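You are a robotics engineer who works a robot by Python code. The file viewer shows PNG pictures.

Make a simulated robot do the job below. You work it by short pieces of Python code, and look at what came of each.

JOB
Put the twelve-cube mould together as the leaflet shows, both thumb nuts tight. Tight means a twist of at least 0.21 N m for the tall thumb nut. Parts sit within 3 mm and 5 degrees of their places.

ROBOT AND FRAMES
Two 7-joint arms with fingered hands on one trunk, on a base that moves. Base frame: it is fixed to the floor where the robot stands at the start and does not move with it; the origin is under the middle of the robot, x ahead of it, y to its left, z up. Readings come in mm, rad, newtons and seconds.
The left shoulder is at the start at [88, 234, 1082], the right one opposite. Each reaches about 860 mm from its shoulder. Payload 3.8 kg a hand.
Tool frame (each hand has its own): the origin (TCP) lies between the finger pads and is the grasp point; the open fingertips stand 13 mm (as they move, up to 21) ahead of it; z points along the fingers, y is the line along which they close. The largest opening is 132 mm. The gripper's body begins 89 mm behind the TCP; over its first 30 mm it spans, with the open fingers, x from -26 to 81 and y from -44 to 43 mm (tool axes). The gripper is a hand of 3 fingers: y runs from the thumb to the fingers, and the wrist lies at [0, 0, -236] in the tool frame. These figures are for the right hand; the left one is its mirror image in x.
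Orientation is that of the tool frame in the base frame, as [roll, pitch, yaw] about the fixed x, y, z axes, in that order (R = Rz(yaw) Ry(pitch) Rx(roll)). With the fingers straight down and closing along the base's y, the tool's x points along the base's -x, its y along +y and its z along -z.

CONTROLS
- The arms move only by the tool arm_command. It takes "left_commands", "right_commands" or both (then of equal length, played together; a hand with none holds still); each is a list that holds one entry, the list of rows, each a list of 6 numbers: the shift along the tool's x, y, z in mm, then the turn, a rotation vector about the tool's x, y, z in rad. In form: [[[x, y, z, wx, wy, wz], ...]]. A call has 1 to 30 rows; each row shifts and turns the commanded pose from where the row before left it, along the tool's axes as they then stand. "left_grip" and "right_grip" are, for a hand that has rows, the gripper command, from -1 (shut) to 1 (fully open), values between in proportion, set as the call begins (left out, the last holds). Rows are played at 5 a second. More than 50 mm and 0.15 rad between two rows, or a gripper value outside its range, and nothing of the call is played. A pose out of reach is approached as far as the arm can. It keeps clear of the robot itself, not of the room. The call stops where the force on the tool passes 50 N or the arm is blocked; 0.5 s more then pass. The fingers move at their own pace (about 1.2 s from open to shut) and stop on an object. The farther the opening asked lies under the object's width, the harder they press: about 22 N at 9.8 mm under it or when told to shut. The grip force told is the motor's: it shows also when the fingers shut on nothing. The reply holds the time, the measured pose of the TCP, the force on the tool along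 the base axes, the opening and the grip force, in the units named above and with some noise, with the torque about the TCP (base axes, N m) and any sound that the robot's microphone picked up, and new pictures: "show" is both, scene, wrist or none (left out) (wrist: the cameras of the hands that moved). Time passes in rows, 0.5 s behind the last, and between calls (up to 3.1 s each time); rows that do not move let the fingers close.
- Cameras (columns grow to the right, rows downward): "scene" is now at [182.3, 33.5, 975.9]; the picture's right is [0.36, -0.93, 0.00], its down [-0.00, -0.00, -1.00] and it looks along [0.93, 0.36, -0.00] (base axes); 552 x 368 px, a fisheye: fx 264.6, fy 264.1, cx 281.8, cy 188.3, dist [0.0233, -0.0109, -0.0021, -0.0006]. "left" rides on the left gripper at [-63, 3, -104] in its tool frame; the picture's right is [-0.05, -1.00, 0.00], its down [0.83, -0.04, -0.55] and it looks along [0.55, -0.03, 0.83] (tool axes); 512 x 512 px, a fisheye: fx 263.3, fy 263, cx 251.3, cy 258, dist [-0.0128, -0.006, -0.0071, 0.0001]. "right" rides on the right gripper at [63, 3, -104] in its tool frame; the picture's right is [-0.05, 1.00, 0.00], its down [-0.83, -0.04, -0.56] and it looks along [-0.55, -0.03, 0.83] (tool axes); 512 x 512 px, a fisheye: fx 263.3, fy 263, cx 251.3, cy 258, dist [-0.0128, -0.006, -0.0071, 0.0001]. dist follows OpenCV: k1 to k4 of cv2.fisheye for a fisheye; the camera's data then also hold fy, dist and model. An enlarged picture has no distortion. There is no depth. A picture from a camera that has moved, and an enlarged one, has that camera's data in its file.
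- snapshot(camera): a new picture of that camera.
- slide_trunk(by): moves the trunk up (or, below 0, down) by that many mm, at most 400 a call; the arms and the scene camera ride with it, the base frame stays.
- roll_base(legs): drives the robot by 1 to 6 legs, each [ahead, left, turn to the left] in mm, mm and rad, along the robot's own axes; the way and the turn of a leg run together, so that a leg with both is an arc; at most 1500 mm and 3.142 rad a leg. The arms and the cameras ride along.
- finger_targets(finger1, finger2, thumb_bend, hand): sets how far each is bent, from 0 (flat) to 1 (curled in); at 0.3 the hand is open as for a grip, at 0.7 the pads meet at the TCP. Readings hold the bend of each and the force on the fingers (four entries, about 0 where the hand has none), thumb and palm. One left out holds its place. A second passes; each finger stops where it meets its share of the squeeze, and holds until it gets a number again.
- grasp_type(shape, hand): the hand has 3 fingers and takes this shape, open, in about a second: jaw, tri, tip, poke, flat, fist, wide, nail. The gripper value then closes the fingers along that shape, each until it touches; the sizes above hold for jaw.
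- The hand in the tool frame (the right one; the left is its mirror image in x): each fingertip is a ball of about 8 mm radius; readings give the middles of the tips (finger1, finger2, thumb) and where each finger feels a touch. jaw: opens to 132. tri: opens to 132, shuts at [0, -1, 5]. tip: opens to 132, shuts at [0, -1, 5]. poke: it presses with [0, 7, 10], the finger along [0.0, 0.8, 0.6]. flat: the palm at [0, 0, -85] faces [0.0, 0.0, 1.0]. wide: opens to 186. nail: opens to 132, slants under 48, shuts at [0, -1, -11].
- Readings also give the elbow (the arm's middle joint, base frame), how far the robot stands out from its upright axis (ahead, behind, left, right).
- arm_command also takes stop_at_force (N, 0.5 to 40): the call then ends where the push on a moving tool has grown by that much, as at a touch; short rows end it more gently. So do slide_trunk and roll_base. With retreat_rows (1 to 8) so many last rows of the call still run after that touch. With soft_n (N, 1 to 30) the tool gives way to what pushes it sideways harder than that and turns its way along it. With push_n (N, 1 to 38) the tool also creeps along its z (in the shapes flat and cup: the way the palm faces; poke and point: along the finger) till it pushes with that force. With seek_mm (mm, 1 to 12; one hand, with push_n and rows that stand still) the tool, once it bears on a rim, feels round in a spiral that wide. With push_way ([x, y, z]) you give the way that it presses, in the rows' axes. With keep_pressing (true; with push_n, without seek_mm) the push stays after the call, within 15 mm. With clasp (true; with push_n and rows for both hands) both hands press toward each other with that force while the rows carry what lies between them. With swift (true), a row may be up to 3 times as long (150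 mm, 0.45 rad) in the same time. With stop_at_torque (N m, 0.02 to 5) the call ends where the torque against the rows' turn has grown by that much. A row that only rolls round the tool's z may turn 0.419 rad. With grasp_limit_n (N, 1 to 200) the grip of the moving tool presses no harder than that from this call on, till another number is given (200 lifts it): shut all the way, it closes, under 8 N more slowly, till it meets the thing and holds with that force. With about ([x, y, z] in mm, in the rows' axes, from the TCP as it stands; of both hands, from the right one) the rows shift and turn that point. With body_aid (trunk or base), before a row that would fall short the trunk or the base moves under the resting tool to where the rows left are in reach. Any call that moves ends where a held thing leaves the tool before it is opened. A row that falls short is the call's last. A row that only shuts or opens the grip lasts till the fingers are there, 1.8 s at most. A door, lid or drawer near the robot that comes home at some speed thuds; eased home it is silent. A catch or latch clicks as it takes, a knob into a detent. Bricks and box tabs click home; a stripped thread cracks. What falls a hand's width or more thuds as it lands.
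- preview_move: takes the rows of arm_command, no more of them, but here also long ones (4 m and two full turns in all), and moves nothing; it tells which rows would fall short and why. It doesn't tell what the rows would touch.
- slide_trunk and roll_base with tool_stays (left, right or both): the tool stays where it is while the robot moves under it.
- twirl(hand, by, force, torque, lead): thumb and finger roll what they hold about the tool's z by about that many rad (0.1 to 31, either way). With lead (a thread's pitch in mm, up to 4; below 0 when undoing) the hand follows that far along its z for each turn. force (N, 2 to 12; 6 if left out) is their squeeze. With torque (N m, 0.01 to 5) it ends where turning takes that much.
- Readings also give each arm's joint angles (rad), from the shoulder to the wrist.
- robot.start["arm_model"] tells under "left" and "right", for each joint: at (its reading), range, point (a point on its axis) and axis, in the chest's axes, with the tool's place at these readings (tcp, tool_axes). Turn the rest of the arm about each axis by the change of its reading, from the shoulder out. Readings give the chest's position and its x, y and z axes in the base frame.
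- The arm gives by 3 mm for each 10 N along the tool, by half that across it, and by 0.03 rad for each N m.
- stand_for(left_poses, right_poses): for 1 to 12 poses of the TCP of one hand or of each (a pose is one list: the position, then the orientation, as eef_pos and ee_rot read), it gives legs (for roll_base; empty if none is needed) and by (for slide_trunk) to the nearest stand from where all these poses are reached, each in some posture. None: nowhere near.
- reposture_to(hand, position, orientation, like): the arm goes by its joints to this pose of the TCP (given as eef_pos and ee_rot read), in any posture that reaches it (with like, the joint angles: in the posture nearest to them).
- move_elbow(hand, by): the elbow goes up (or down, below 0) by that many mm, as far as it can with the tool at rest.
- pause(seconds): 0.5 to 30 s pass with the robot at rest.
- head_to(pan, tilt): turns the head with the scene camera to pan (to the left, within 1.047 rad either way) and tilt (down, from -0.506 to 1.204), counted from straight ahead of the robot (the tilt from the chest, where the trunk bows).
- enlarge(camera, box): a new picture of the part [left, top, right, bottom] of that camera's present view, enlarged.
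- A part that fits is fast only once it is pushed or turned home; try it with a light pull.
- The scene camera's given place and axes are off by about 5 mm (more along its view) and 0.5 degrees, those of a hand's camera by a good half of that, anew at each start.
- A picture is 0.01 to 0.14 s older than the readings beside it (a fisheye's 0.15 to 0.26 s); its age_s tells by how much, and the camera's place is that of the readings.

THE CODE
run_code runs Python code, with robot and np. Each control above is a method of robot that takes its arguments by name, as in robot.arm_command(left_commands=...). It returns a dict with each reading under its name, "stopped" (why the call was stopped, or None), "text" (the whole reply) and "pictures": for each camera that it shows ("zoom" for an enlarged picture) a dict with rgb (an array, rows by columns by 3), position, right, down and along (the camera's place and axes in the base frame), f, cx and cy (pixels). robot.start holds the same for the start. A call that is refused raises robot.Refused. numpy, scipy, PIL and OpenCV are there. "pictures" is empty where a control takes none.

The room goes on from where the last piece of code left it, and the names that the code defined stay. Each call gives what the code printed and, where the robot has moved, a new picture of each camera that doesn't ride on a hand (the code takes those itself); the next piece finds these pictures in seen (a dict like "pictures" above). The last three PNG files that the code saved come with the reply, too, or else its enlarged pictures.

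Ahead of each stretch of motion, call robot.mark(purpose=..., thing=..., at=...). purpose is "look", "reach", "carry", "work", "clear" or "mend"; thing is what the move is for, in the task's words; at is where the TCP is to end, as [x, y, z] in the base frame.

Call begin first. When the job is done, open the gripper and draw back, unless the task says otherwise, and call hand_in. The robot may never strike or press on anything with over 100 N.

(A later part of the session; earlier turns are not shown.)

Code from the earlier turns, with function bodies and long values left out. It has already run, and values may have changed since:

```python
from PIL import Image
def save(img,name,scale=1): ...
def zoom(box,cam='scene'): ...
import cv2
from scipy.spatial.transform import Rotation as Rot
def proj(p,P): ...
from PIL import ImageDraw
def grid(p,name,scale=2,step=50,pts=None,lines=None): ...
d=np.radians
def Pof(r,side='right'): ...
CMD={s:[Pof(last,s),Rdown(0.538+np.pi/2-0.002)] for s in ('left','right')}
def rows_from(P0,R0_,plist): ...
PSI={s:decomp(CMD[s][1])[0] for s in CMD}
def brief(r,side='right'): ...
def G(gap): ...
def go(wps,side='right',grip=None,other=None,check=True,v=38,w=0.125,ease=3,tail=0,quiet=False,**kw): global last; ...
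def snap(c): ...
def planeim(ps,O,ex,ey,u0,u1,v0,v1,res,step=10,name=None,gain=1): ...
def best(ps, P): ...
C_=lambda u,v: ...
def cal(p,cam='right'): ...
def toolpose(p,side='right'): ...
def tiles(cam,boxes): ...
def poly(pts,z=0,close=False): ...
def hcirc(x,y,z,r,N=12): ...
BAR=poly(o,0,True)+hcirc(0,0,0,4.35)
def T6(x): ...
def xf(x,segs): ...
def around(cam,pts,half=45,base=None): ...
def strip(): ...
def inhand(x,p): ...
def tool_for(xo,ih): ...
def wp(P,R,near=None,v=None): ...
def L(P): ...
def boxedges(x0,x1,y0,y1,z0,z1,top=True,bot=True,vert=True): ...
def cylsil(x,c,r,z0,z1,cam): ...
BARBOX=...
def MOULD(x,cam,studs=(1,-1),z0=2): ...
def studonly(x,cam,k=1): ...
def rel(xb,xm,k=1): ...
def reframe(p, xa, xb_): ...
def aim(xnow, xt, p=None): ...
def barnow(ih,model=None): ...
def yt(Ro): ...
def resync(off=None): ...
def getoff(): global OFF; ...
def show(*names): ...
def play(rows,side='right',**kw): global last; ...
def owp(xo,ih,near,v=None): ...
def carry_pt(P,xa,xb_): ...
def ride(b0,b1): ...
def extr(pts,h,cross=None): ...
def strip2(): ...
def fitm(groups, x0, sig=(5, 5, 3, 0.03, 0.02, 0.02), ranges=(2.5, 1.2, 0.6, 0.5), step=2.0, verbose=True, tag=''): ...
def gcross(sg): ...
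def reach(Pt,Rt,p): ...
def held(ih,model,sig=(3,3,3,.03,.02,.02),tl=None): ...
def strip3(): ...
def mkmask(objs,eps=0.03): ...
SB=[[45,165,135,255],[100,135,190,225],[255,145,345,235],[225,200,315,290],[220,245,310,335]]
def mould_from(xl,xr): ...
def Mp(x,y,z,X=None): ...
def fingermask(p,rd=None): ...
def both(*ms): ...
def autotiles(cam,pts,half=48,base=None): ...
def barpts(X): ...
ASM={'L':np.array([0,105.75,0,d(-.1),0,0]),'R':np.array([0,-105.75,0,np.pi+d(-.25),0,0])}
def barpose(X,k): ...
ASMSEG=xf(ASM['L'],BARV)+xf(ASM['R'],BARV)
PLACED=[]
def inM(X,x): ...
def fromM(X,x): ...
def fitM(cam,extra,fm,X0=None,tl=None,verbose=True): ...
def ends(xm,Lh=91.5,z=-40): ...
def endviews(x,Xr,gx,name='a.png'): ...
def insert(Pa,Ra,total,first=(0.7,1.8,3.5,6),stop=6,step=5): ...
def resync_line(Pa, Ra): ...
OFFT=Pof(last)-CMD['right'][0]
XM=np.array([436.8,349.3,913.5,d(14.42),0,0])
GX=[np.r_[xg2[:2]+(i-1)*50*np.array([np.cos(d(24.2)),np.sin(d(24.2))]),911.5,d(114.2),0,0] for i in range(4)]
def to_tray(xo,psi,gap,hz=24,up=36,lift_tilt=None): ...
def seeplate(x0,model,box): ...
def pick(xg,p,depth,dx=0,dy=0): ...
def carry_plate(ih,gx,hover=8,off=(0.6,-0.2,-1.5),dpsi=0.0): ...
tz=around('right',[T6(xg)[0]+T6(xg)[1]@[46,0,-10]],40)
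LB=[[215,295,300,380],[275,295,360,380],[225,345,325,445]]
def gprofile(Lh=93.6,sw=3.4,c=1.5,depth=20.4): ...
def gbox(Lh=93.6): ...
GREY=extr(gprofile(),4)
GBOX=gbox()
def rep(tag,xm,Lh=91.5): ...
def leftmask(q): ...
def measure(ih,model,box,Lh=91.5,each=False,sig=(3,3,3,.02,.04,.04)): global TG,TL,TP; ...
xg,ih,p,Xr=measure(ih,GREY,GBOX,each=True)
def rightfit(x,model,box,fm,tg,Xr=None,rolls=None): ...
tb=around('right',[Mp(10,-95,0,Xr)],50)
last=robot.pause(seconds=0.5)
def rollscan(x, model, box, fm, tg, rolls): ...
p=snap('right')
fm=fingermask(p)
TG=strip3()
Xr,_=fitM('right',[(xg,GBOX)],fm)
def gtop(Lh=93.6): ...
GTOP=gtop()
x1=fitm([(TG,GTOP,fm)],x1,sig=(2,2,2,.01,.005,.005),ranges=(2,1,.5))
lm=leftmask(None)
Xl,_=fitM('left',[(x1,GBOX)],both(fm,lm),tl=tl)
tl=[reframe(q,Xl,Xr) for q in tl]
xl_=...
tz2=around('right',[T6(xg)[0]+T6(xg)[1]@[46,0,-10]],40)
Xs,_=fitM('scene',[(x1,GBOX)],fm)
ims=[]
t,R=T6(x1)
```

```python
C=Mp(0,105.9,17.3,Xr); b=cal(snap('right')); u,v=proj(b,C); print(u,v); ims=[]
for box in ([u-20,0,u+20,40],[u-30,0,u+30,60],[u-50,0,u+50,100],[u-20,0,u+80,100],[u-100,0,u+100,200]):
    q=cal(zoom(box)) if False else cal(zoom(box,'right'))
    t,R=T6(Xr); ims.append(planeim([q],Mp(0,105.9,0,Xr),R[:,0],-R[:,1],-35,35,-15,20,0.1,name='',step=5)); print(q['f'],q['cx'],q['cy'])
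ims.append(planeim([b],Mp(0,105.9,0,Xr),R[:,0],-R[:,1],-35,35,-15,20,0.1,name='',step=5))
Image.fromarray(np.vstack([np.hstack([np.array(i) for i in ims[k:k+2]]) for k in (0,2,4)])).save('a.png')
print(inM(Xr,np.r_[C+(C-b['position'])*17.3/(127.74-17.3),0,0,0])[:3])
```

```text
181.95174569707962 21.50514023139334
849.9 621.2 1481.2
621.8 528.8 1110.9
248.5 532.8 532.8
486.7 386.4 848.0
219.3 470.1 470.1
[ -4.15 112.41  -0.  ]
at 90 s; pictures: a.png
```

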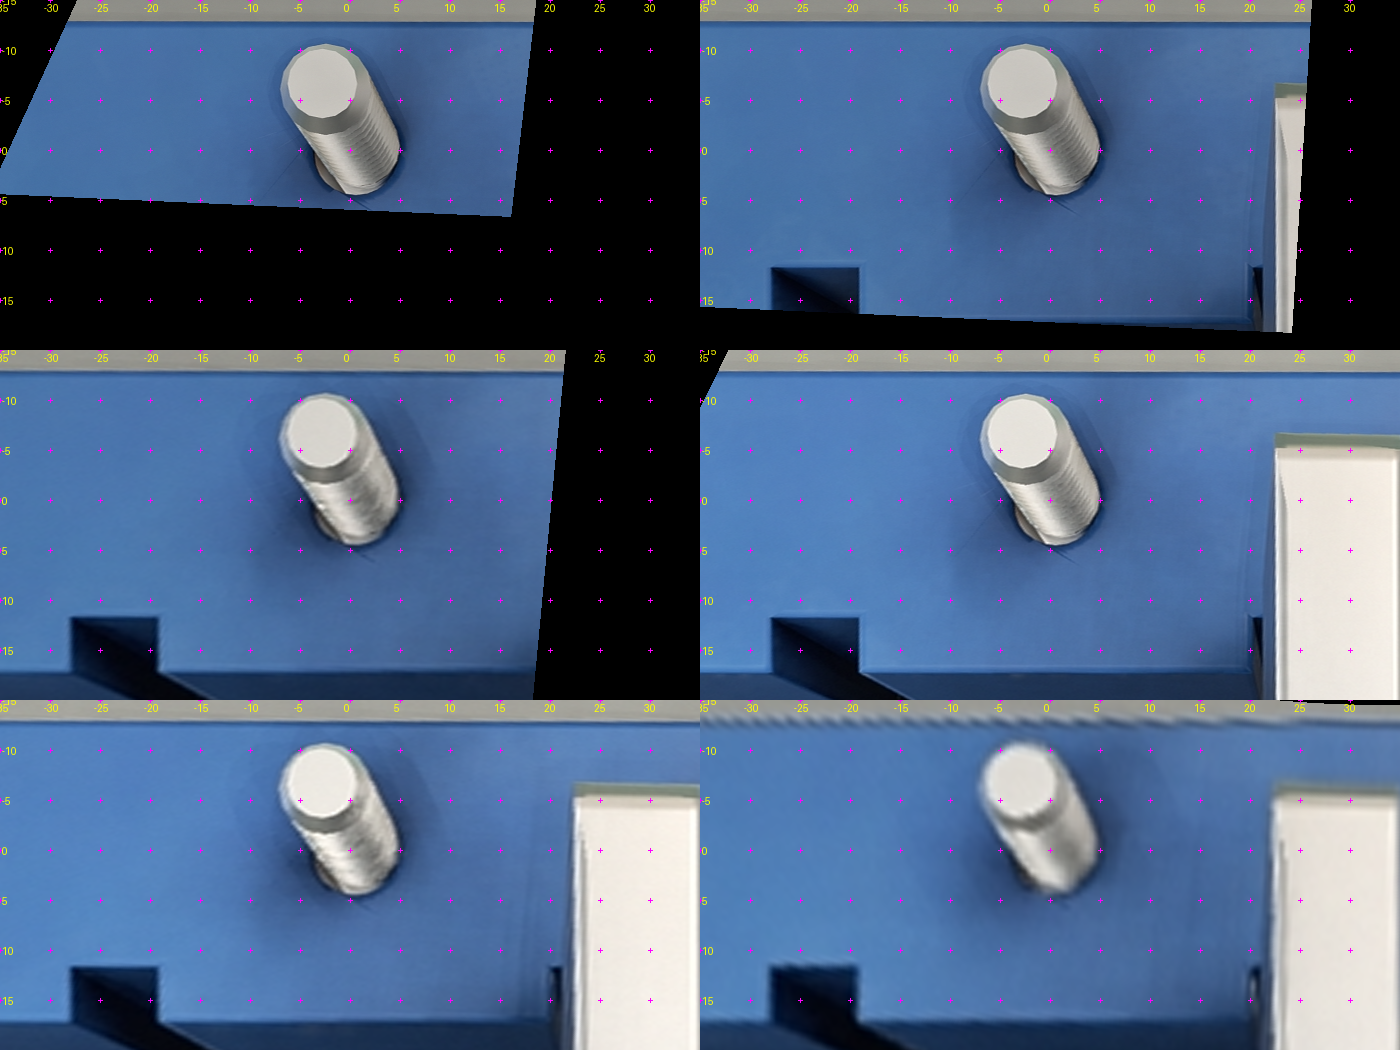

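```python
BART=BAR[:-12]
def fitbars(cam,extra,fm,tl=None,X0=None,verbose=True):
    X0=XM if X0 is None else X0
    tl=tl or (autotiles(cam,[Mp(x,y,0,X0) for y in (100,-100) for x in (-55,55,0,-85,85)]) if cam!='scene' else tiles('scene',SB))
    mk=mkmask(extra+[(barpose(X0,1),BARBOX),(barpose(X0,-1),BARBOX)]+[(fromM(X0,x),b) for x,b in PLACED]); mk=both(mk,fm) if fm else mk
    X=fitm([(tl,xf(ASM['L'],BART)+xf(ASM['R'],BART),mk)],X0,ranges=(4,2.5,1.5,1.2,1.2),sig=(4,4,3,.01,.004,.004),step=4,tag='mould '+cam,verbose=verbose)
    bs=[inM(X,fitm([(tl,BART,mk)],barpose(X,k),ranges=(1.5,1.2),sig=(1,1,.05,.005,.0003,.0003),step=4,verbose=False)) for k in (1,-1)]
    if verbose: print('   bars',bs[0][:2],'%.2f'%np.degrees(bs[0][3]),bs[1][:2],'%.2f'%((np.degrees(bs[1][3]))%360-180))
    return X,bs,tl
Xr,bs,trb=fitbars('right',[(x1,GBOX)],fm)
Xl,bl,tl=fitbars('left',[(x1,GBOX)],both(fm,lm),tl=tiles('left',LB)); Xs,bsS,_=fitbars('scene',[(x1,GBOX)],fm)
rolls=np.arange(-0.06,0.0601,0.003); sc=rollscan(x1,GREY,GBOX,fm,TG,rolls); print(sc.round())
def rolled(x,r_):
    t,R=T6(x); return np.r_[t,yt(R@Rot.from_rotvec([r_,0,0]).as_matrix())]
x2=rolled(x1,rolls[sc.argmax()]); rep('right',inM(Xr,x2))
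tl=[reframe(q,Xl,Xr) for q in tl]
xl_=fitm([(tl,GREY,both(mkmask([(x2,GBOX),(barpose(Xr,1),BARBOX)]),fm,lm))],x2,sig=(2,1,1,.004,.006,.03),ranges=(2,1.2,1)); rep('left',inM(Xr,xl_))
t,R=T6(Xr)
ims=[planeim(trb,Mp(0,105.75*k,0,Xr),R[:,0],-R[:,1],-95,95,-22,22,0.13,name='',step=4) for k in (1,-1)]
Image.fromarray(np.vstack([np.array(i) for i in ims])).save('a.png')
grid(tz2[0],'b.png',lines=xf(x2,GREY))
```

```text
mould right fit [435.64 348.7  912.95] yaw 14.36 tilt [ 0.49 -3.26] inl [(178, 257)]
   bars [  0.11 105.77] 0.05 [  -0.27 -105.43] -0.20
mould left fit [437.52 351.82 913.21] yaw 14.32 tilt [3.   1.62] inl [(220, 254)]
   bars [  0.   105.73] -0.08 [   0.03 -105.86] -0.34
mould scene fit [436.6  349.46 915.04] yaw 14.17 tilt [ 0.68 -3.03] inl [(272, 295)]
   bars [  0.   105.88] 0.05 [  -0.03 -105.75] -0.25
[  90.   94.   92.   76.   72.   71.   66.   62.   76.   82.   87.   95.   90.   98.  113.  128.  127.  148.  159.  164.  164.  167.  302. 2669. 2158. 1941.
 1846. 1731. 1725. 1650. 1756. 2070. 2283. 2415. 1951. 1748. 1453. 1420. 1329. 1281. 1287.]
   right: [28.18  0.78 47.8 ] yaw 90.39 tilt [ 0.17 32.51] ends [26.25 92.28  7.86] [ 27.51 -90.71   7.79]
 fit [461.88 356.46 961.63] yaw 104.83 tilt [-5.53 40.08] inl [(229, 337)]
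   left: [27.5   1.   48.59] yaw 90.47 tilt [ 4.92 43.46] ends [25.03 92.69  9.11] [ 26.5  -90.3    8.14]
at 90 s; pictures: a.png, b.png
```

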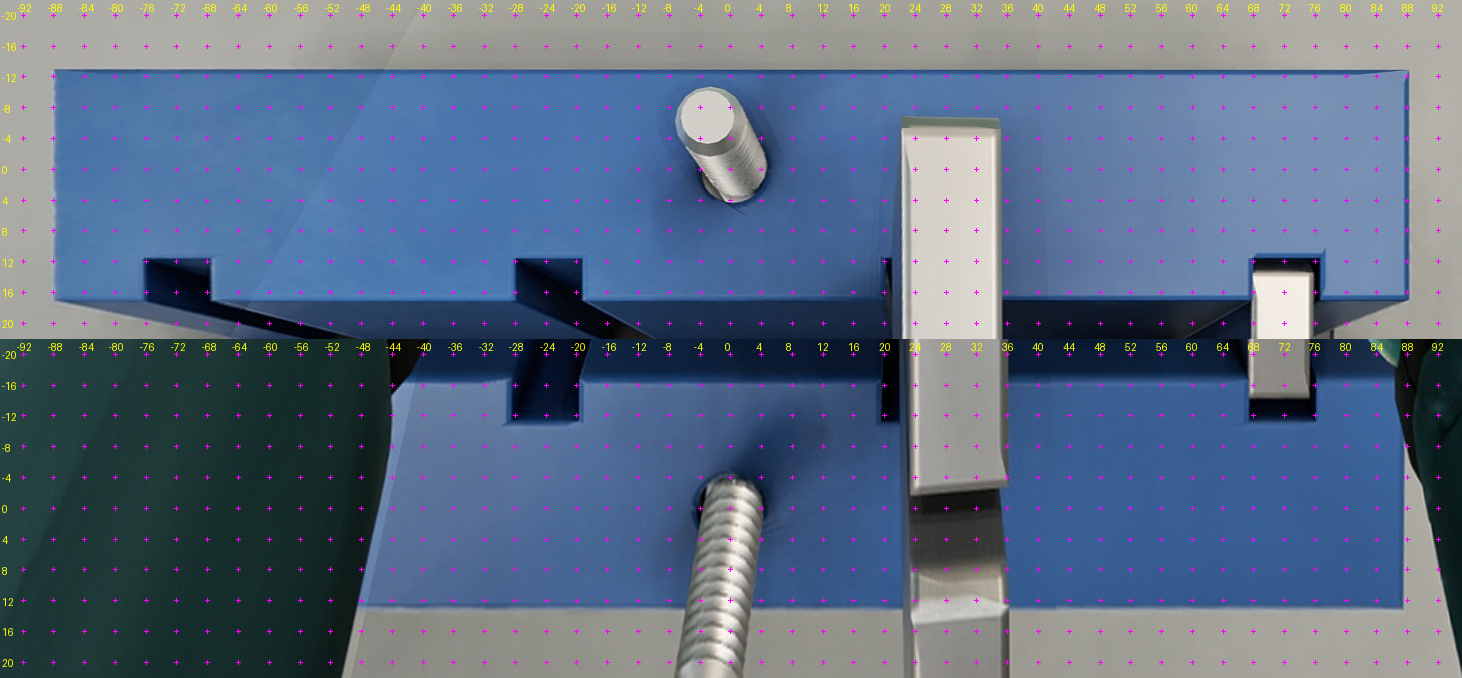

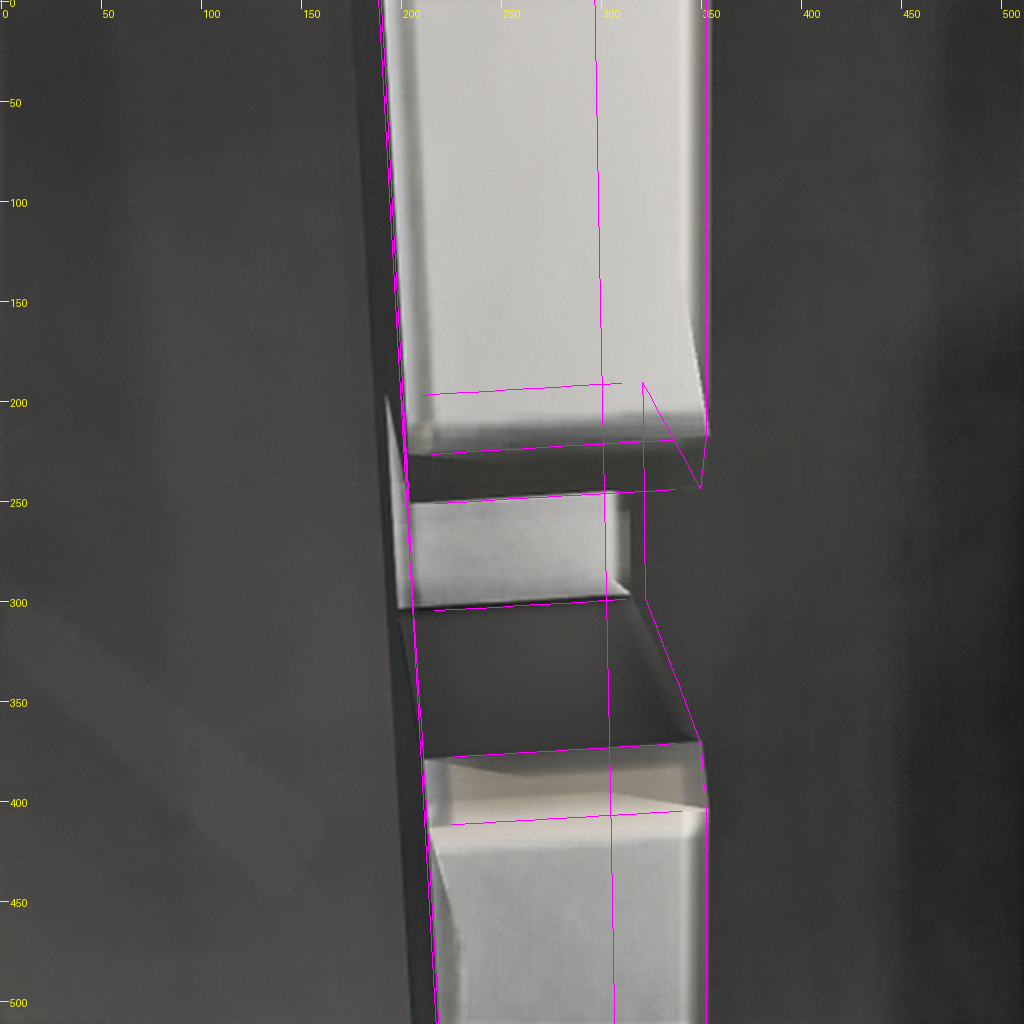

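```python
def rollscan(x,model,box,fm,tg,rolls,h=4):
    t,R=T6(x); out=[]; c=R.T@(tg[0]['position']-t)
    low=[(a,b) for a,b in model if a[2]<-15 and b[2]<-15 and abs(a[1]-b[1])<1e-6 and abs(a[2]-b[2])<1e-6]
    for r_ in rolls:
        Rr=R@Rot.from_rotvec([r_,0,0]).as_matrix(); xx=np.r_[t,yt(Rr)]; m=both(mkmask([(xx,box)],eps=0.002),fm); sc=0; cc=Rr.T@(tg[0]['position']-t)
        for a,b in low:
            Ln=np.linalg.norm(b-a); short=Ln<12; n=max(2,int(Ln/(1 if short else 4))); T=Rr@(b-a)/Ln
            ytop=a[1]+(cc[1]-a[1])*(-a[2])/(cc[2]-a[2])
            if abs(abs(ytop)-h)<0.3: continue
            for s in (np.arange(n)+.5)/n:
                W=t+Rr@(a+(b-a)*s)
                if not m(W,tg[0]): continue
                q=best(tg,W)
                if q is None: continue
                v=W-q['position']; nn=np.cross(v,T); nn/=np.linalg.norm(nn)
                uv=proj(q,W+np.array([[-.12],[.12]])*nn).astype(np.float32); cl=cv2.remap(q['rgb'],uv[None,:,0],uv[None,:,1],cv2.INTER_LINEAR)[0].astype(float)
                sc+=min(np.linalg.norm(cl[0]-cl[1]),25)
        out.append(sc)
    return np.array(out)
def measG(ih,gx,roll=None,view=True):
    global TG
    p=snap('right'); P,R=toolpose(p); x=np.r_[P+R@ih[0],yt(R@ih[1])]; fm=fingermask(p); TG=strip3()
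    x=fitm([(TG,GTOP,fm)],x,sig=(3,3,2,.02,.02,.02),ranges=(4,2.5,1.2,.8,.6),tag='top')
    Xr,bs,trb=fitbars('right',[(x,GBOX)],fm)
    r0=-inM(Xr,x)[5]; rolls=r0+np.arange(-0.1,0.1001,0.004); sc=rollscan(x,GREY,GBOX,fm,TG,rolls); k=np.argsort(-sc)[:4]; print('   roll peaks',(rolls[k]-r0)*1000,sc[k].round())
    x=rolled(x,rolls[k[0]] if roll is None else r0+roll); xm=inM(Xr,x); rep('right',xm)
    lm=leftmask(None); Xl,bl,tl=fitbars('left',[(x,GBOX)],both(fm,lm),tl=tiles('left',LB),verbose=False); tl=[reframe(q,Xl,Xr) for q in tl]
    xl_=fitm([(tl,GREY,both(mkmask([(x,GBOX),(barpose(Xr,1),BARBOX)]+[(fromM(Xr,y),b) for y,b in PLACED]),fm,lm))],x,sig=(2,1,1,.004,.006,.03),ranges=(2,1.2,1),verbose=False); rep('left ',inM(Xr,xl_))
    gr=[T6(bs[0])[0]+T6(bs[0])[1]@[gx,-14,0],T6(bs[1])[0]+T6(bs[1])[1]@[-gx,-14,0]]; e=ends(xm); print('   grooves',*gr,'err L %.2f R %.2f'%(e[0][0]-gr[0][0],e[1][0]-gr[1][0]))
    if view:
        t,R=T6(Xr); ims=[]
        for g in gr:
            C=t+R@g; tz=around('right',[C],35); ims.append(np.array(planeim(tz,C,R[:,0],-R[:,1],-12,12,-12,12,0.048,name='',step=2)))
        tz=around('right',[T6(x)[0]+T6(x)[1]@[46,0,-10]],40); ims.append(np.array(grid(tz[0],None,scale=500/512,step=0,lines=xf(x,GREY)))[:500,:500])
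        Image.fromarray(np.hstack([i[:499] for i in ims])).save('a.png')
    return x,inhand(x,p),p,Xr,gr
def gtarget(gr,z):
    c=(gr[0]+gr[1])/2; v=gr[0]-gr[1]; return [c[0],c[1],40+z,np.arctan2(v[1],v[0])]
xg=fromM(Xr,[25.68+40*.052,0.85,48.1,d(90.37),0.002,0.052]); rep('now',inM(Xr,xg)); ih=inhand(xg,p)
Pa,Ra=aim(xg,fromM(Xr,[23.98,0.1,42.3,d(89.89)]),p)
r=go([wp(Pa+[0,0,2],Ra),wp(Pa,Ra)],v=3,w=0.025,ease=0.5,tail=1)
xg,ih,p,Xr,gr=measG(ih,24)
```

```text
now: [27.76  0.85 48.1 ] yaw 90.37 tilt [ 2.   51.96] ends [25.1  92.43  8.37] [ 26.27 -90.57   7.94]
rows 5
right t 91.2 stop None P [457.7 355.3 932.4] dP [ 1.7  -0.22 -1.75] psi 14.28 tilt [  6.4  -45.42] F [-0.3, 0.2, -4.3] T [0.02, -0.03, 0.01] gap 3.6 gf 22.1
   ff [10.2, 10.1, 0.1, 0.0, 20.4, 0.1] tips [[11.5, 11.0, 4.8], [-11.9, 10.5, 5.4], [0.2, -8.0, 3.9]] q [1.676, 0.361, -1.316, 1.489, 1.499, -1.538, 1.751] trunk [-476.0, 5.0]
   > right_touch: [[11.7, 5.3, 4.6], [-12.0, 4.9, 5.3], [0.2, -3.0, 4.2]]
   > right joints allow a turn about the tool's z of: [1.222, -4.712]
top fit [460.67 355.15 953.19] yaw 104.28 tilt [-6.07  7.91] inl [(129, 173)]
mould right fit [437.55 349.54 909.44] yaw 14.46 tilt [ 0.94 -1.33] inl [(189, 253)]
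   bars [  0.14 105.73] -0.07 [  -0.75 -106.05] -0.17
   roll peaks [ 8. 12. 16.  4.] [966. 958. 724. 702.]
   right: [23.85 -0.32 43.72] yaw 89.82 tilt [-4.49  8.  ] ends [23.82 91.    3.3 ] [ 23.24 -92.     4.13]
   left : [24.08 -0.94 44.21] yaw 89.96 tilt [-0.1  -2.31] ends [24.23 90.56  4.2 ] [ 24.11 -92.44   4.22]
   grooves [24.13 91.71  0.01] [ 23.29 -92.12   0.  ] err L -0.31 R -0.05
at 91 s; pictures: scene, a.png
```

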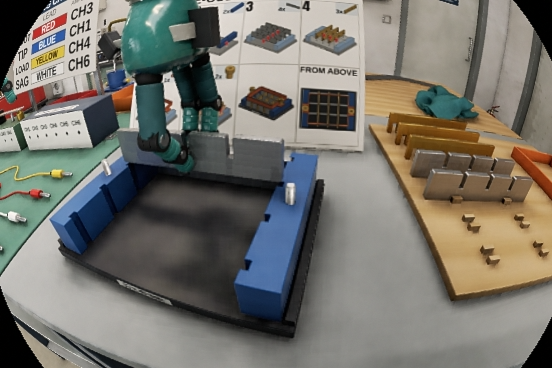

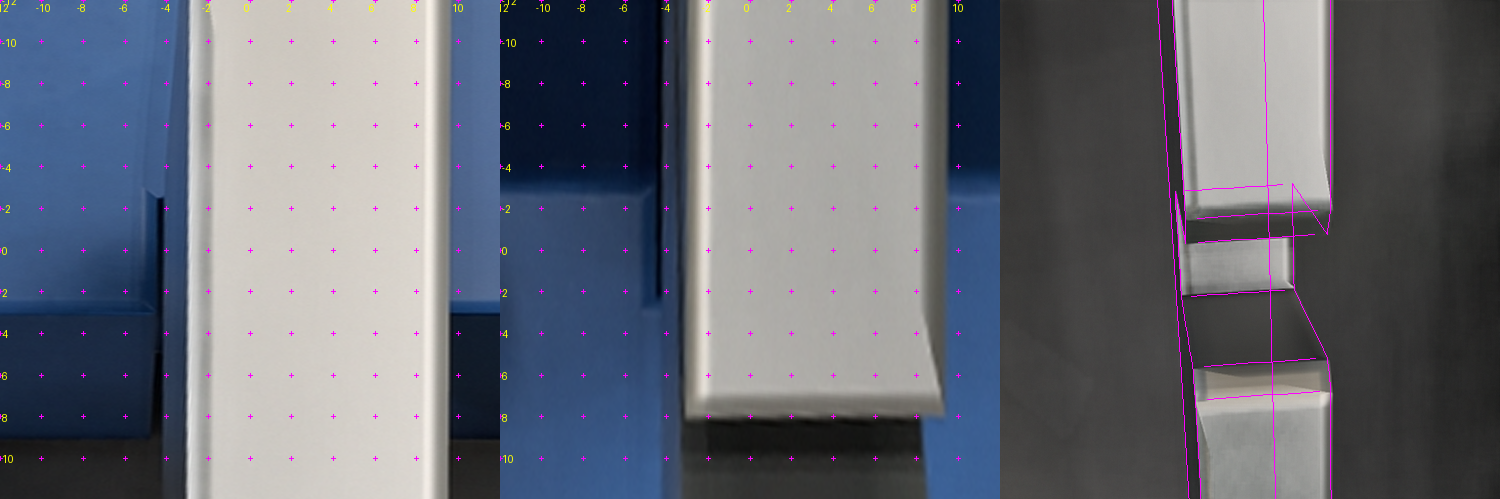

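```python
def quick(ih,Xr):
    p=snap('right'); P,R=toolpose(p); x=np.r_[P+R@ih[0],yt(R@ih[1])]
    x=fitm([(strip3(),GTOP,fingermask(p))],x,sig=(3,3,2,.02,.05,.05),ranges=(4,2.5,1.2,.8),verbose=False); i2=inhand(x,p)
    dp=(i2[1][2,0]-ih[1][2,0])*1000; print('   in-hand change',i2[0]-ih[0],'pitch %.1f mrad'%dp); return dp,i2[0][2]-ih[0][2]
def seat(xg,ih,p,Xr,dx=0,dy=0,dyaw=0,level=True,final=1.0):
    xm=inM(Xr,xg); t,R=T6(xm); b=t+R@[0,0,-40]; h=b[2]
    tl_=xm[4:]*(0.3 if level else 1)
    Rn=T6(np.r_[0,0,0,xm[3]+dyaw,tl_])[1]; tn=b+[dx,dy,-0.8]-Rn@[0,0,-40]
    Pa,Ra=aim(xg,fromM(Xr,np.r_[tn,xm[3]+dyaw,tl_]),p); getoff()
    r=play(rows_from(*CMD['right'],[(Pa,Ra)]+[(Pa-[0,0,z],Ra) for z in np.array([.25,.55,.85,1])*(h+4.2)]))
    dp,dz=quick(ih,Xr)
    if abs(dp)>14 or abs(dz)>1 or r['right_ft_force'][2]>-2.6: print('CAUGHT'); return False
    P1=CMD['right'][0]; global OFFT; OFFT=Pof(last)-P1
    r=play(rows_from(*CMD['right'],[(P1-[0,0,z],Ra) for z in (4,9,14,19,24,29,33,35+final)]),stop_at_force=7)
    if r['stopped']: resync_line(P1,Ra)
    return True
ok=seat(xg,ih,p,Xr,dx=0.2,dy=0.3)
def seated(x0m,model,box):
    p=snap('right'); fm=fingermask(p); x=fromM(XM,x0m); Xr,bs,_=fitbars('right',[(x,box)],fm,verbose=False); x=fromM(Xr,x0m)
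    x=fitm([(strip3(),model,fm)],x,sig=(2,2,3,.01,.03,.03),ranges=(3,2,1,.6),verbose=False); rep('seated',inM(Xr,x)); grid(p,'a.png'); return Xr
if ok: Xr=seated([24,0,0,d(90)],GTOP,GBOX)
```

```text
right t 92.5 stop None P [457.8 356.3 924. ] dP [ 1.76  0.51 -1.44] psi 14.28 tilt [ 10.31 -52.68] F [-0.7, -1.5, -2.9] T [0.04, 0.0, -0.02] gap 3.6 gf 21.6
   ff [10.5, 10.0, 0.0, 0.0, 20.5, 0.0] tips [[11.5, 11.0, 4.8], [-11.9, 10.5, 5.4], [0.2, -8.0, 3.9]] q [1.663, 0.358, -1.325, 1.494, 1.478, -1.525, 1.758] trunk [-476.0, 5.0]
   > right_touch: [[12.5, 5.0, 4.4], [-11.5, 5.5, 5.0], [0.2, -3.7, 4.8]]
   > right joints allow a turn about the tool's z of: [1.222, -4.712]
   in-hand change [-0.11  0.01 -0.8 ] pitch 2.3 mrad
right t 94.4 stop None P [457.8 355.9 889.6] dP [1.76 0.11 0.16] psi 14.45 tilt [ 10.47 -52.65] F [-0.8, -1.1, -0.3] T [-0.04, 0.03, -0.02] gap 3.8 gf 21.5
   ff [10.7, 10.7, 0.0, 0.1, 24.5, 0.0] tips [[11.5, 11.0, 4.8], [-11.9, 10.5, 5.4], [-0.1, -8.6, 2.6]] q [1.611, 0.333, -1.361, 1.473, 1.426, -1.484, 1.752] trunk [-476.0, 5.0]
   > right_touch: [[11.7, 5.0, 5.2], [-11.8, 4.3, 5.2], [-0.1, -3.7, 5.3]]
   > right joints allow a turn about the tool's z of: [1.222, -4.712]
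   seated: [23.95 -0.12 -0.11] yaw 89.86 tilt [ 3.54 -3.57] ends [ 24.32  91.52 -39.79] [ 23.86 -91.48 -40.44]
at 94 s; pictures: scene, a.png
```

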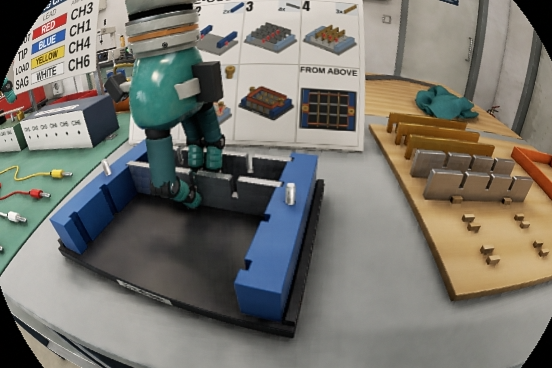

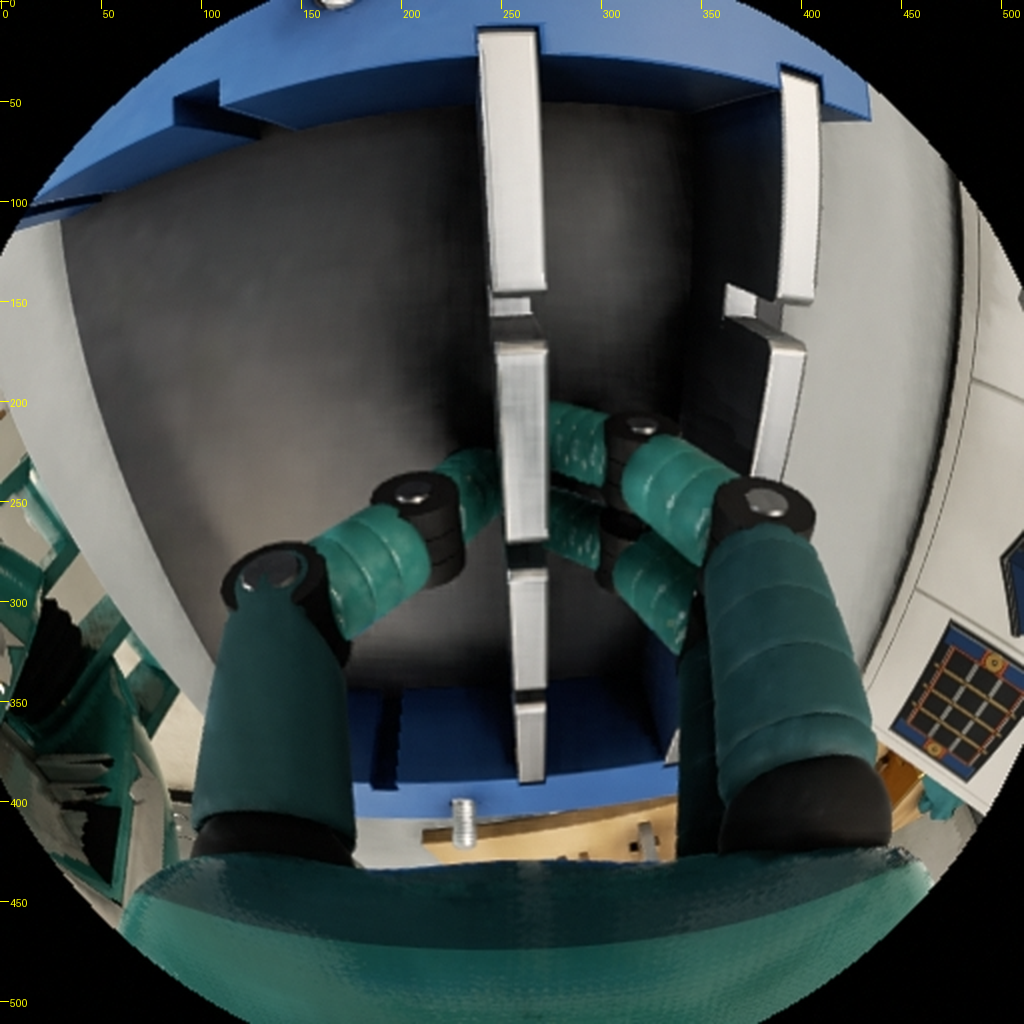

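```python
PLACED.append((np.array([24,0,0,d(90),0,0]),GBOX))
def release(gap,thing,up=1.5):
    robot.mark(purpose='clear',thing=thing,at=L(CMD['right'][0]+[0,0,50]))
    return play([[0.]*6,L(CMD['right'][1].T@[0,0,up])+[0,0,0]],right_grip=G(gap))
def to_tray(xo,psi,gap,hz=24,up=48):
    P0=CMD['right'][0]; ps=PSI['right']; T=np.array(xo[:3])+[0,0,hz]
    mid1=Mp(np.clip(inM(XM,np.r_[P0,0,0,0])[0],-60,40),-130,50)
    mid2=(mid1*.25+T*.75); mid2[2]=958
    return go([(P0+[0,0,up],ps,None,22),(mid1,ps+(psi-ps)*.35,(0,0)),(mid2,psi-(psi-ps)*.1),(T,psi,None,22)],v=40,ease=2.5,grip=G(gap))
release(20,'second grey plate')
robot.mark(purpose='reach',thing='third grey plate',at=L(GX[2][:3]-[0,0,22]))
r=to_tray(GX[2],d(24.4),20)
xg,p=seeplate(GX[2],GTOP,[[0,1,0,1,-100,-99]])
pick(xg,p,21.5,dx=-0.6)
p=snap('right'); grid(p,'a.png')
xg=fitm([(strip3(),GTOP,fingermask(p))],xg,sig=(3,3,3,.02,.01,.01),ranges=(4,2.5,1.2,.6,.5)); ih=inhand(xg,p); print(ih)
```

```text
right t 96.1 stop None P [458.5 356.6 891.4] dP [2.46 0.81 0.46] psi 14.22 tilt [ 10.74 -50.5 ] F [0.1, 1.1, 4.0] T [-0.03, 0.05, -0.04] gap 23.3 gf 0.1
   ff [0.2, 0.1, 0.0, 0.0, 3.3, 0.0] tips [[11.8, 18.4, 5.5], [-12.0, 18.2, 5.1], [0.2, -21.5, 3.5]] q [1.611, 0.335, -1.358, 1.475, 1.428, -1.484, 1.752] trunk [-476.0, 5.0]
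   > right_touch: [-, -, [0.4, -26.0, 14.2]]
   > right joints allow a turn about the tool's z of: [1.222, -4.712]
rows 16
right t 99.8 stop None P [631.8  40.8 934.6] dP [ 3.11 -0.04 -0.9 ] psi 24.30 tilt [ 5.62 -0.3 ] F [-0.2, 0.3, -0.9] T [0.0, -0.01, -0.02] gap 20.3 gf 0.0
   ff [0.1, 0.0, 0.0, 0.0, 0.0, 0.0] tips [[11.8, 18.4, 5.5], [-12.0, 18.2, 5.1], [0.4, -20.3, 3.9]] q [1.332, 1.37, -1.196, 1.997, 1.597, -1.433, 1.038] trunk [-476.0, 5.0]
   > right joints allow a turn about the tool's z of: [1.92, -4.014]
tray fit [631.16  38.4  910.49] yaw 114.25 tilt [0.78 0.34] inl [(138, 173)]
   in hand [-2.24 -0.18 23.92]
rows 5
right t 101.2 stop None P [630.4  38.9 889.1] dP [ 0.7   0.62 -0.97] psi 24.25 tilt [-8.09  5.78] F [-0.3, -0.6, 0.3] T [0.03, -0.04, -0.02] gap 20.3 gf 0.1
   ff [0.4, 0.1, 0.0, 0.1, 0.1, 0.0] tips [[11.8, 18.4, 5.5], [-12.0, 18.2, 5.1], [0.4, -20.3, 3.9]] q [1.274, 1.326, -1.26, 1.969, 1.517, -1.36, 1.042] trunk [-476.0, 5.0]
   > right joints allow a turn about the tool's z of: [1.92, -4.014]
right t 102.4 stop None P [631.9  38.7 887.7] dP [ 2.2   0.42 -2.37] psi 24.30 tilt [-6.45  2.13] F [2.1, 1.2, 0.3] T [0.0, -0.04, -0.01] gap 4.6 gf 22.1
   ff [9.4, 9.2, 0.1, 0.0, 17.7, 0.0] tips [[12.0, 10.3, 4.7], [-11.7, 10.1, 5.9], [-0.2, -9.4, 3.9]] q [1.274, 1.326, -1.26, 1.969, 1.517, -1.358, 1.042] trunk [-476.0, 5.0]
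   > right_touch: [[12.3, 5.5, 4.9], [-12.3, 4.8, 5.2], [0.4, -3.3, 3.6]]
   > right joints allow a turn about the tool's z of: [1.92, -4.014]
 fit [633.23  39.31 910.08] yaw 114.23 tilt [1.58 0.46] inl [(148, 173)]
(array([  0.46,   0.47, -21.29]), array([[ 1.  ,  0.  , -0.01],
       [ 0.  , -1.  , -0.01],
       [-0.01,  0.01, -1.  ]]))
at 102 s; pictures: scene, a.png
```

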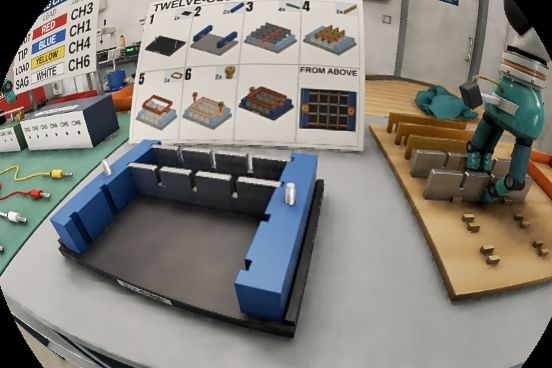

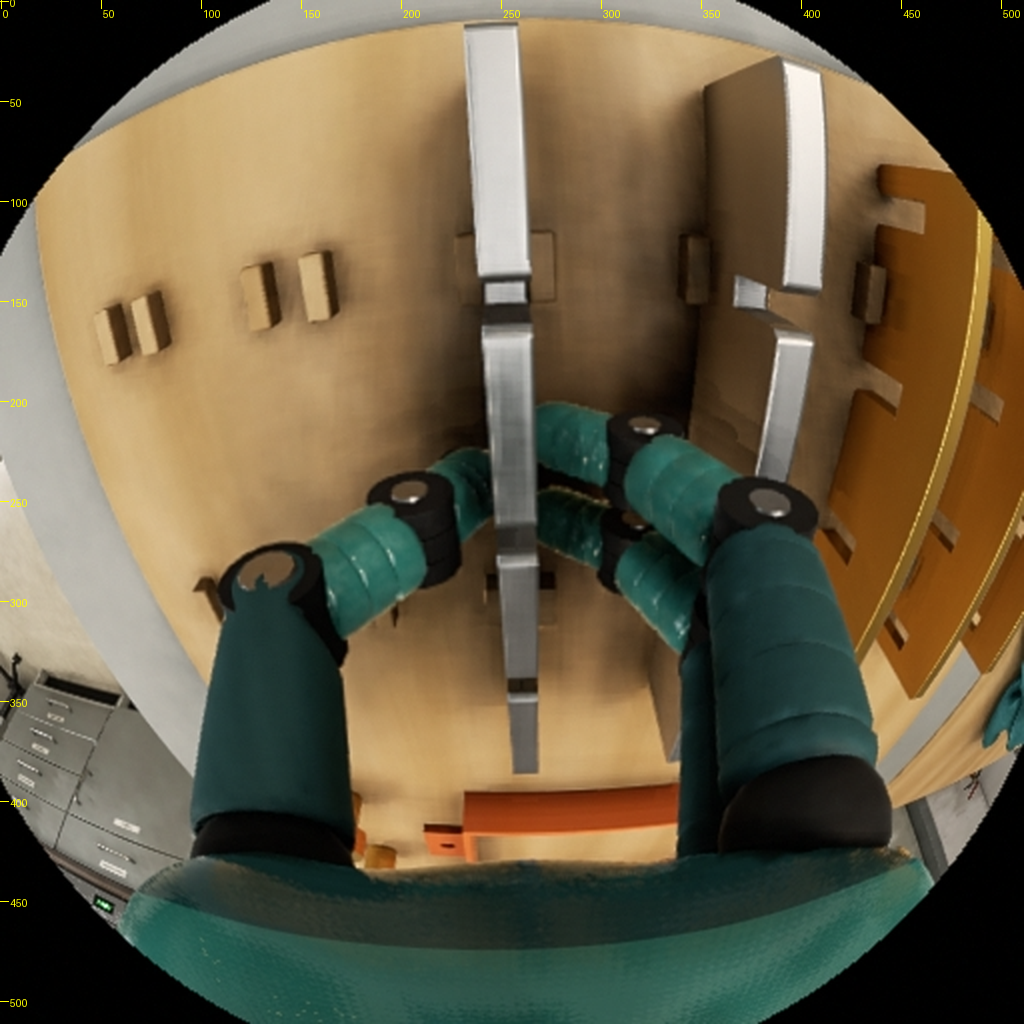

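```python
def preroll(ih,th,c=(0,1,4.5)):
    Rx=Rot.from_rotvec([th,0,0]).as_matrix(); c=np.array(c,float); return (c+Rx@(ih[0]-c),Rx@ih[1])
def carry_plate(ih,gx,hover=7,off=(2.2,0.6,-1.5),dpsi=-0.005):
    P0=CMD['right'][0]; ps=PSI['right']
    Pt,Rt=tool_for(fromM(XM,[gx,0,40+hover,d(90)]),ih); Pt=Pt-np.array(off); w=wp(Pt,Rt); zt=XM[2]+32+40+ih[0][2]
    m1=Mp(gx*.6+10,-170,0); m1[2]=zt+2; m2=Mp(gx,-35,0); m2[2]=zt
    up=P0+[0,0,20]; a=P0*.9+m1*.1; a[2]=zt-12
    return go([(up,ps,None,13),(a,ps,None,22),(m1,ps+(w[1]-ps)*.6,w[2]*.6),(m2,w[1]+dpsi,w[2]),(Pt+[0,0,13],w[1]+dpsi,w[2],20),(Pt,w[1]+dpsi,w[2],8)],v=38,ease=2,tail=2)
robot.mark(purpose='carry',thing='third grey plate into its grooves',at=L(Mp(-24,0,-22)))
ih=preroll(ih,0.045)
r=carry_plate(ih,-24)
xg,ih,p,Xr,gr=measG(ih,-24); print(ih[0]); grid(p,'b.png')
```

```text
rows 20
right t 106.6 stop None P [412.7 342.4 939.4] dP [ 1.95  0.44 -1.27] psi 14.28 tilt [  6.12 -36.2 ] F [-0.1, -0.1, -3.7] T [-0.02, 0.0, 0.01] gap 3.9 gf 21.9
   ff [9.3, 9.4, 0.1, 0.0, 18.8, 0.1] tips [[12.0, 10.3, 4.7], [-11.7, 10.1, 5.9], [-0.2, -9.4, 3.9]] q [1.684, 0.349, -1.309, 1.621, 1.511, -1.55, 1.897] trunk [-476.0, 5.0]
   > right_touch: [[11.8, 4.3, 4.5], [-12.1, 4.8, 5.7], [0.3, -3.3, 3.9]]
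   > right joints allow a turn about the tool's z of: [1.047, -4.887]
top fit [414.43 344.29 959.13] yaw 104.23 tilt [-14.22   8.15] inl [(121, 173)]
mould right fit [437.75 349.88 912.64] yaw 14.54 tilt [0.05 1.45] inl [(196, 262)]
   bars [  0.06 105.76] -0.06 [  -0.89 -105.9 ] -0.23
   roll peaks [20. 16. 24. 12.] [929. 748. 662. 568.]
   right: [-24.03   0.46  46.46] yaw 89.68 tilt [-12.07  20.  ] ends [-24.34  91.47   5.36] [-25.33 -91.51   7.59]
   left : [-23.75  -0.57  46.43] yaw 89.84 tilt [-8.06 13.19] ends [-24.03  90.61   5.69] [-24.53 -92.38   7.17]
   grooves [-23.95  91.78  -0.01] [-24.84 -91.8   -0.  ] err L -0.39 R -0.49
[  0.56   1.63 -20.23]
at 107 s; pictures: scene, a.png, b.png
```

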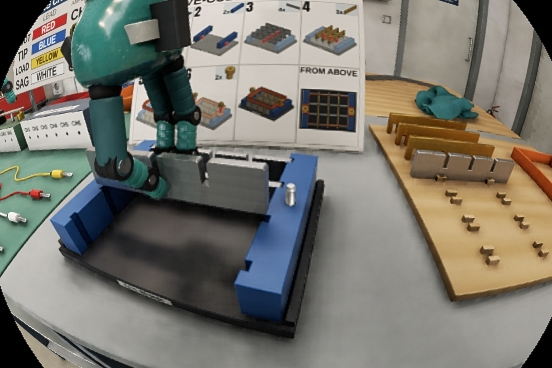

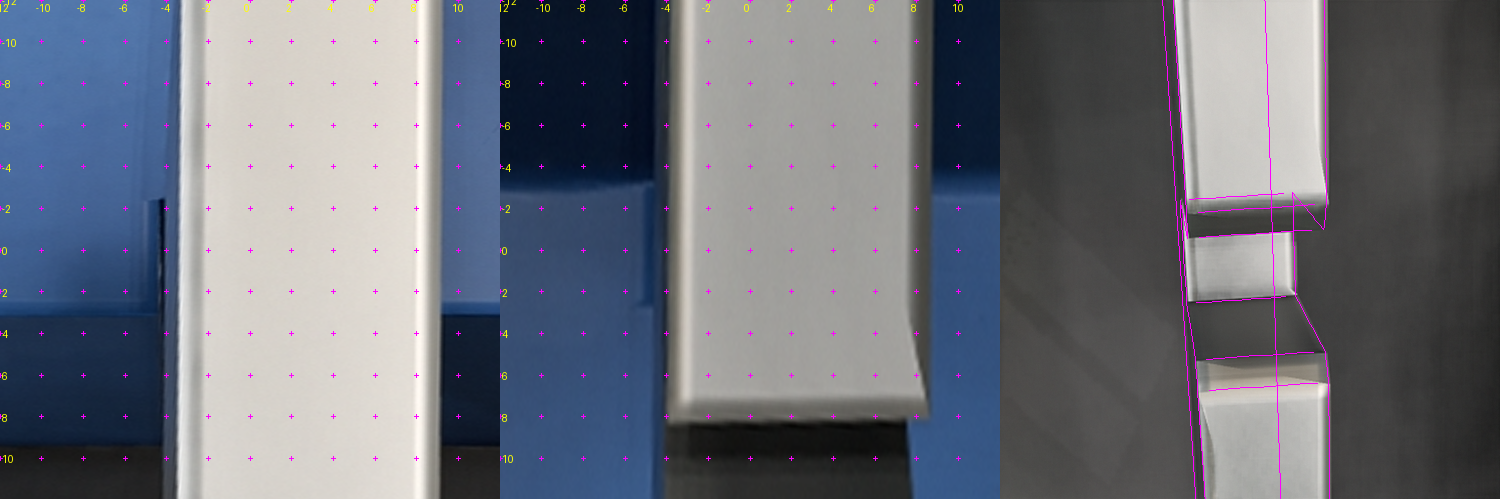

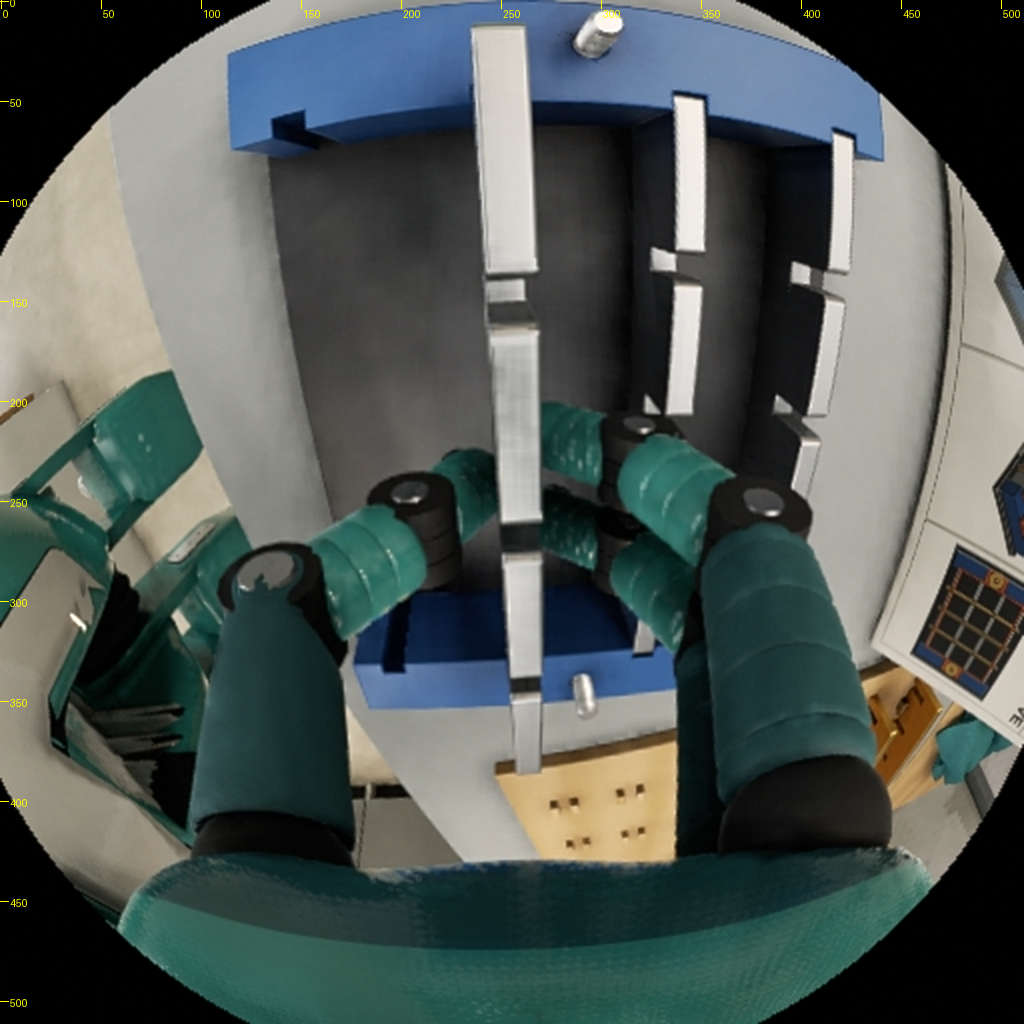

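```python
ok=seat(xg,ih,p,Xr,dx=0.38,dy=0.2,level=False,final=0.5)
if ok: Xr=seated([-24,0,0,d(90)],GTOP,GBOX)
```

```text
right t 107.9 stop None P [412.4 342.8 927.4] dP [ 1.33  0.56 -1.8 ] psi 14.17 tilt [  6.77 -35.  ] F [0.3, -0.6, -4.4] T [0.05, 0.01, 0.01] gap 3.9 gf 22.1
   ff [9.6, 9.1, 0.1, 0.0, 18.7, 0.0] tips [[12.0, 10.3, 4.7], [-11.7, 10.1, 5.9], [-0.2, -9.4, 3.9]] q [1.667, 0.344, -1.323, 1.618, 1.492, -1.536, 1.897] trunk [-476.0, 5.0]
   > right_touch: [[11.8, 5.4, 4.4], [-11.6, 5.0, 4.8], [0.3, -2.9, 4.0]]
   > right joints allow a turn about the tool's z of: [1.047, -4.887]
   in-hand change [-0.87  0.05  0.01] pitch -27.9 mrad
CAUGHT
at 108 s; pictures: scene, 807_zoom.png, 808_zoom.png, 809_zoom.png
```

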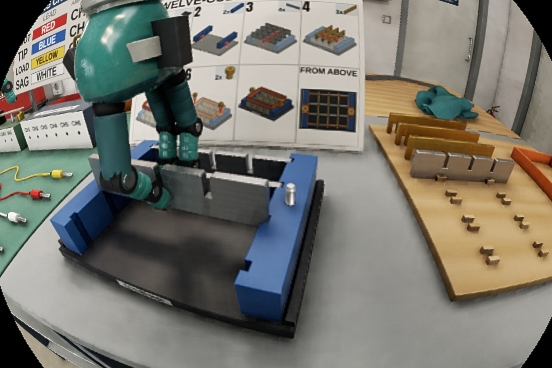

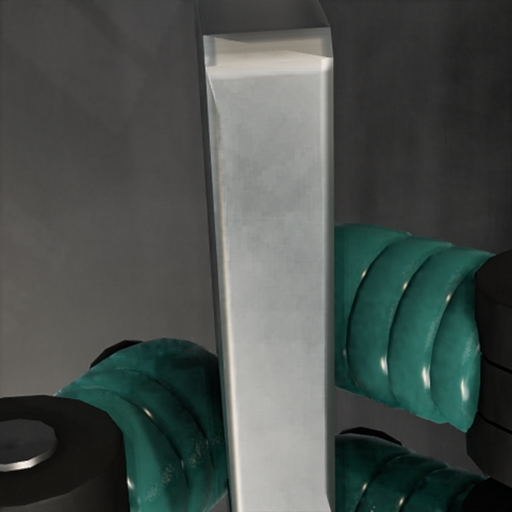

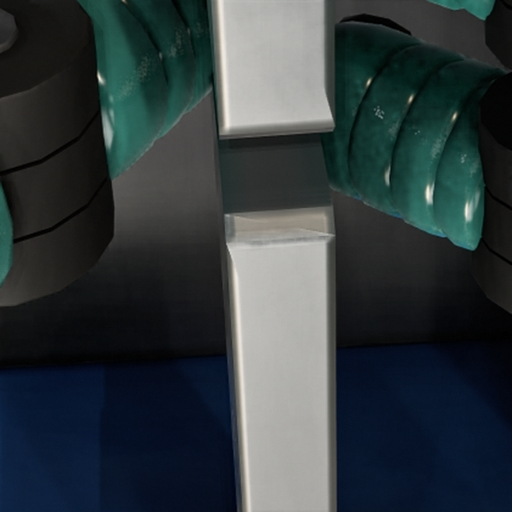

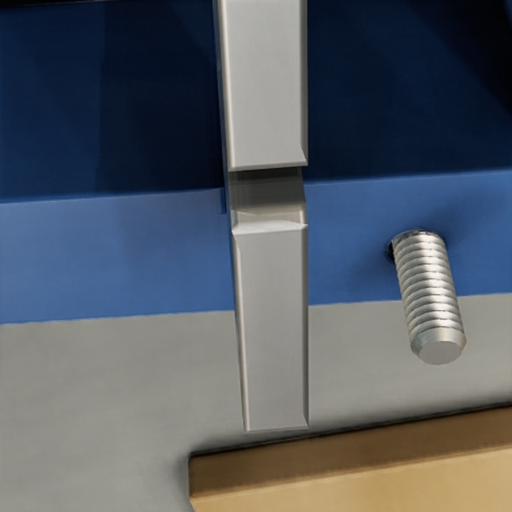

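```python
xg,ih,p,Xr,gr=measG(ih,-24); print(ih[0]); endviews(xg,Xr,-24,'b.png')
```

```text
top fit [413.42 342.25 947.64] yaw 104.23 tilt [ 9.7  32.84] inl [(119, 173)]
mould right fit [435.76 348.33 912.28] yaw 14.39 tilt [ 0.51 -2.59] inl [(179, 251)]
   bars [  0.46 105.77] -0.02 [  -0.17 -105.75] -0.27
   roll peaks [24. 20. 28. 16.] [951. 687. 663. 512.]
   right: [-23.06  -0.34  35.43] yaw 89.83 tilt [17.68 24.  ] ends [-23.73  91.85  -2.94] [-24.31 -91.12  -6.17]
   left : [-23.77  -1.03  35.69] yaw 89.84 tilt [22.9  12.17] ends [-24.    91.36  -2.21] [-24.52 -91.59  -6.39]
   grooves [-23.54  91.78  -0.  ] [-24.1  -91.64   0.  ] err L -0.18 R -0.21
[ -0.3    1.66 -20.14]
at 108 s; pictures: a.png, b.png
```

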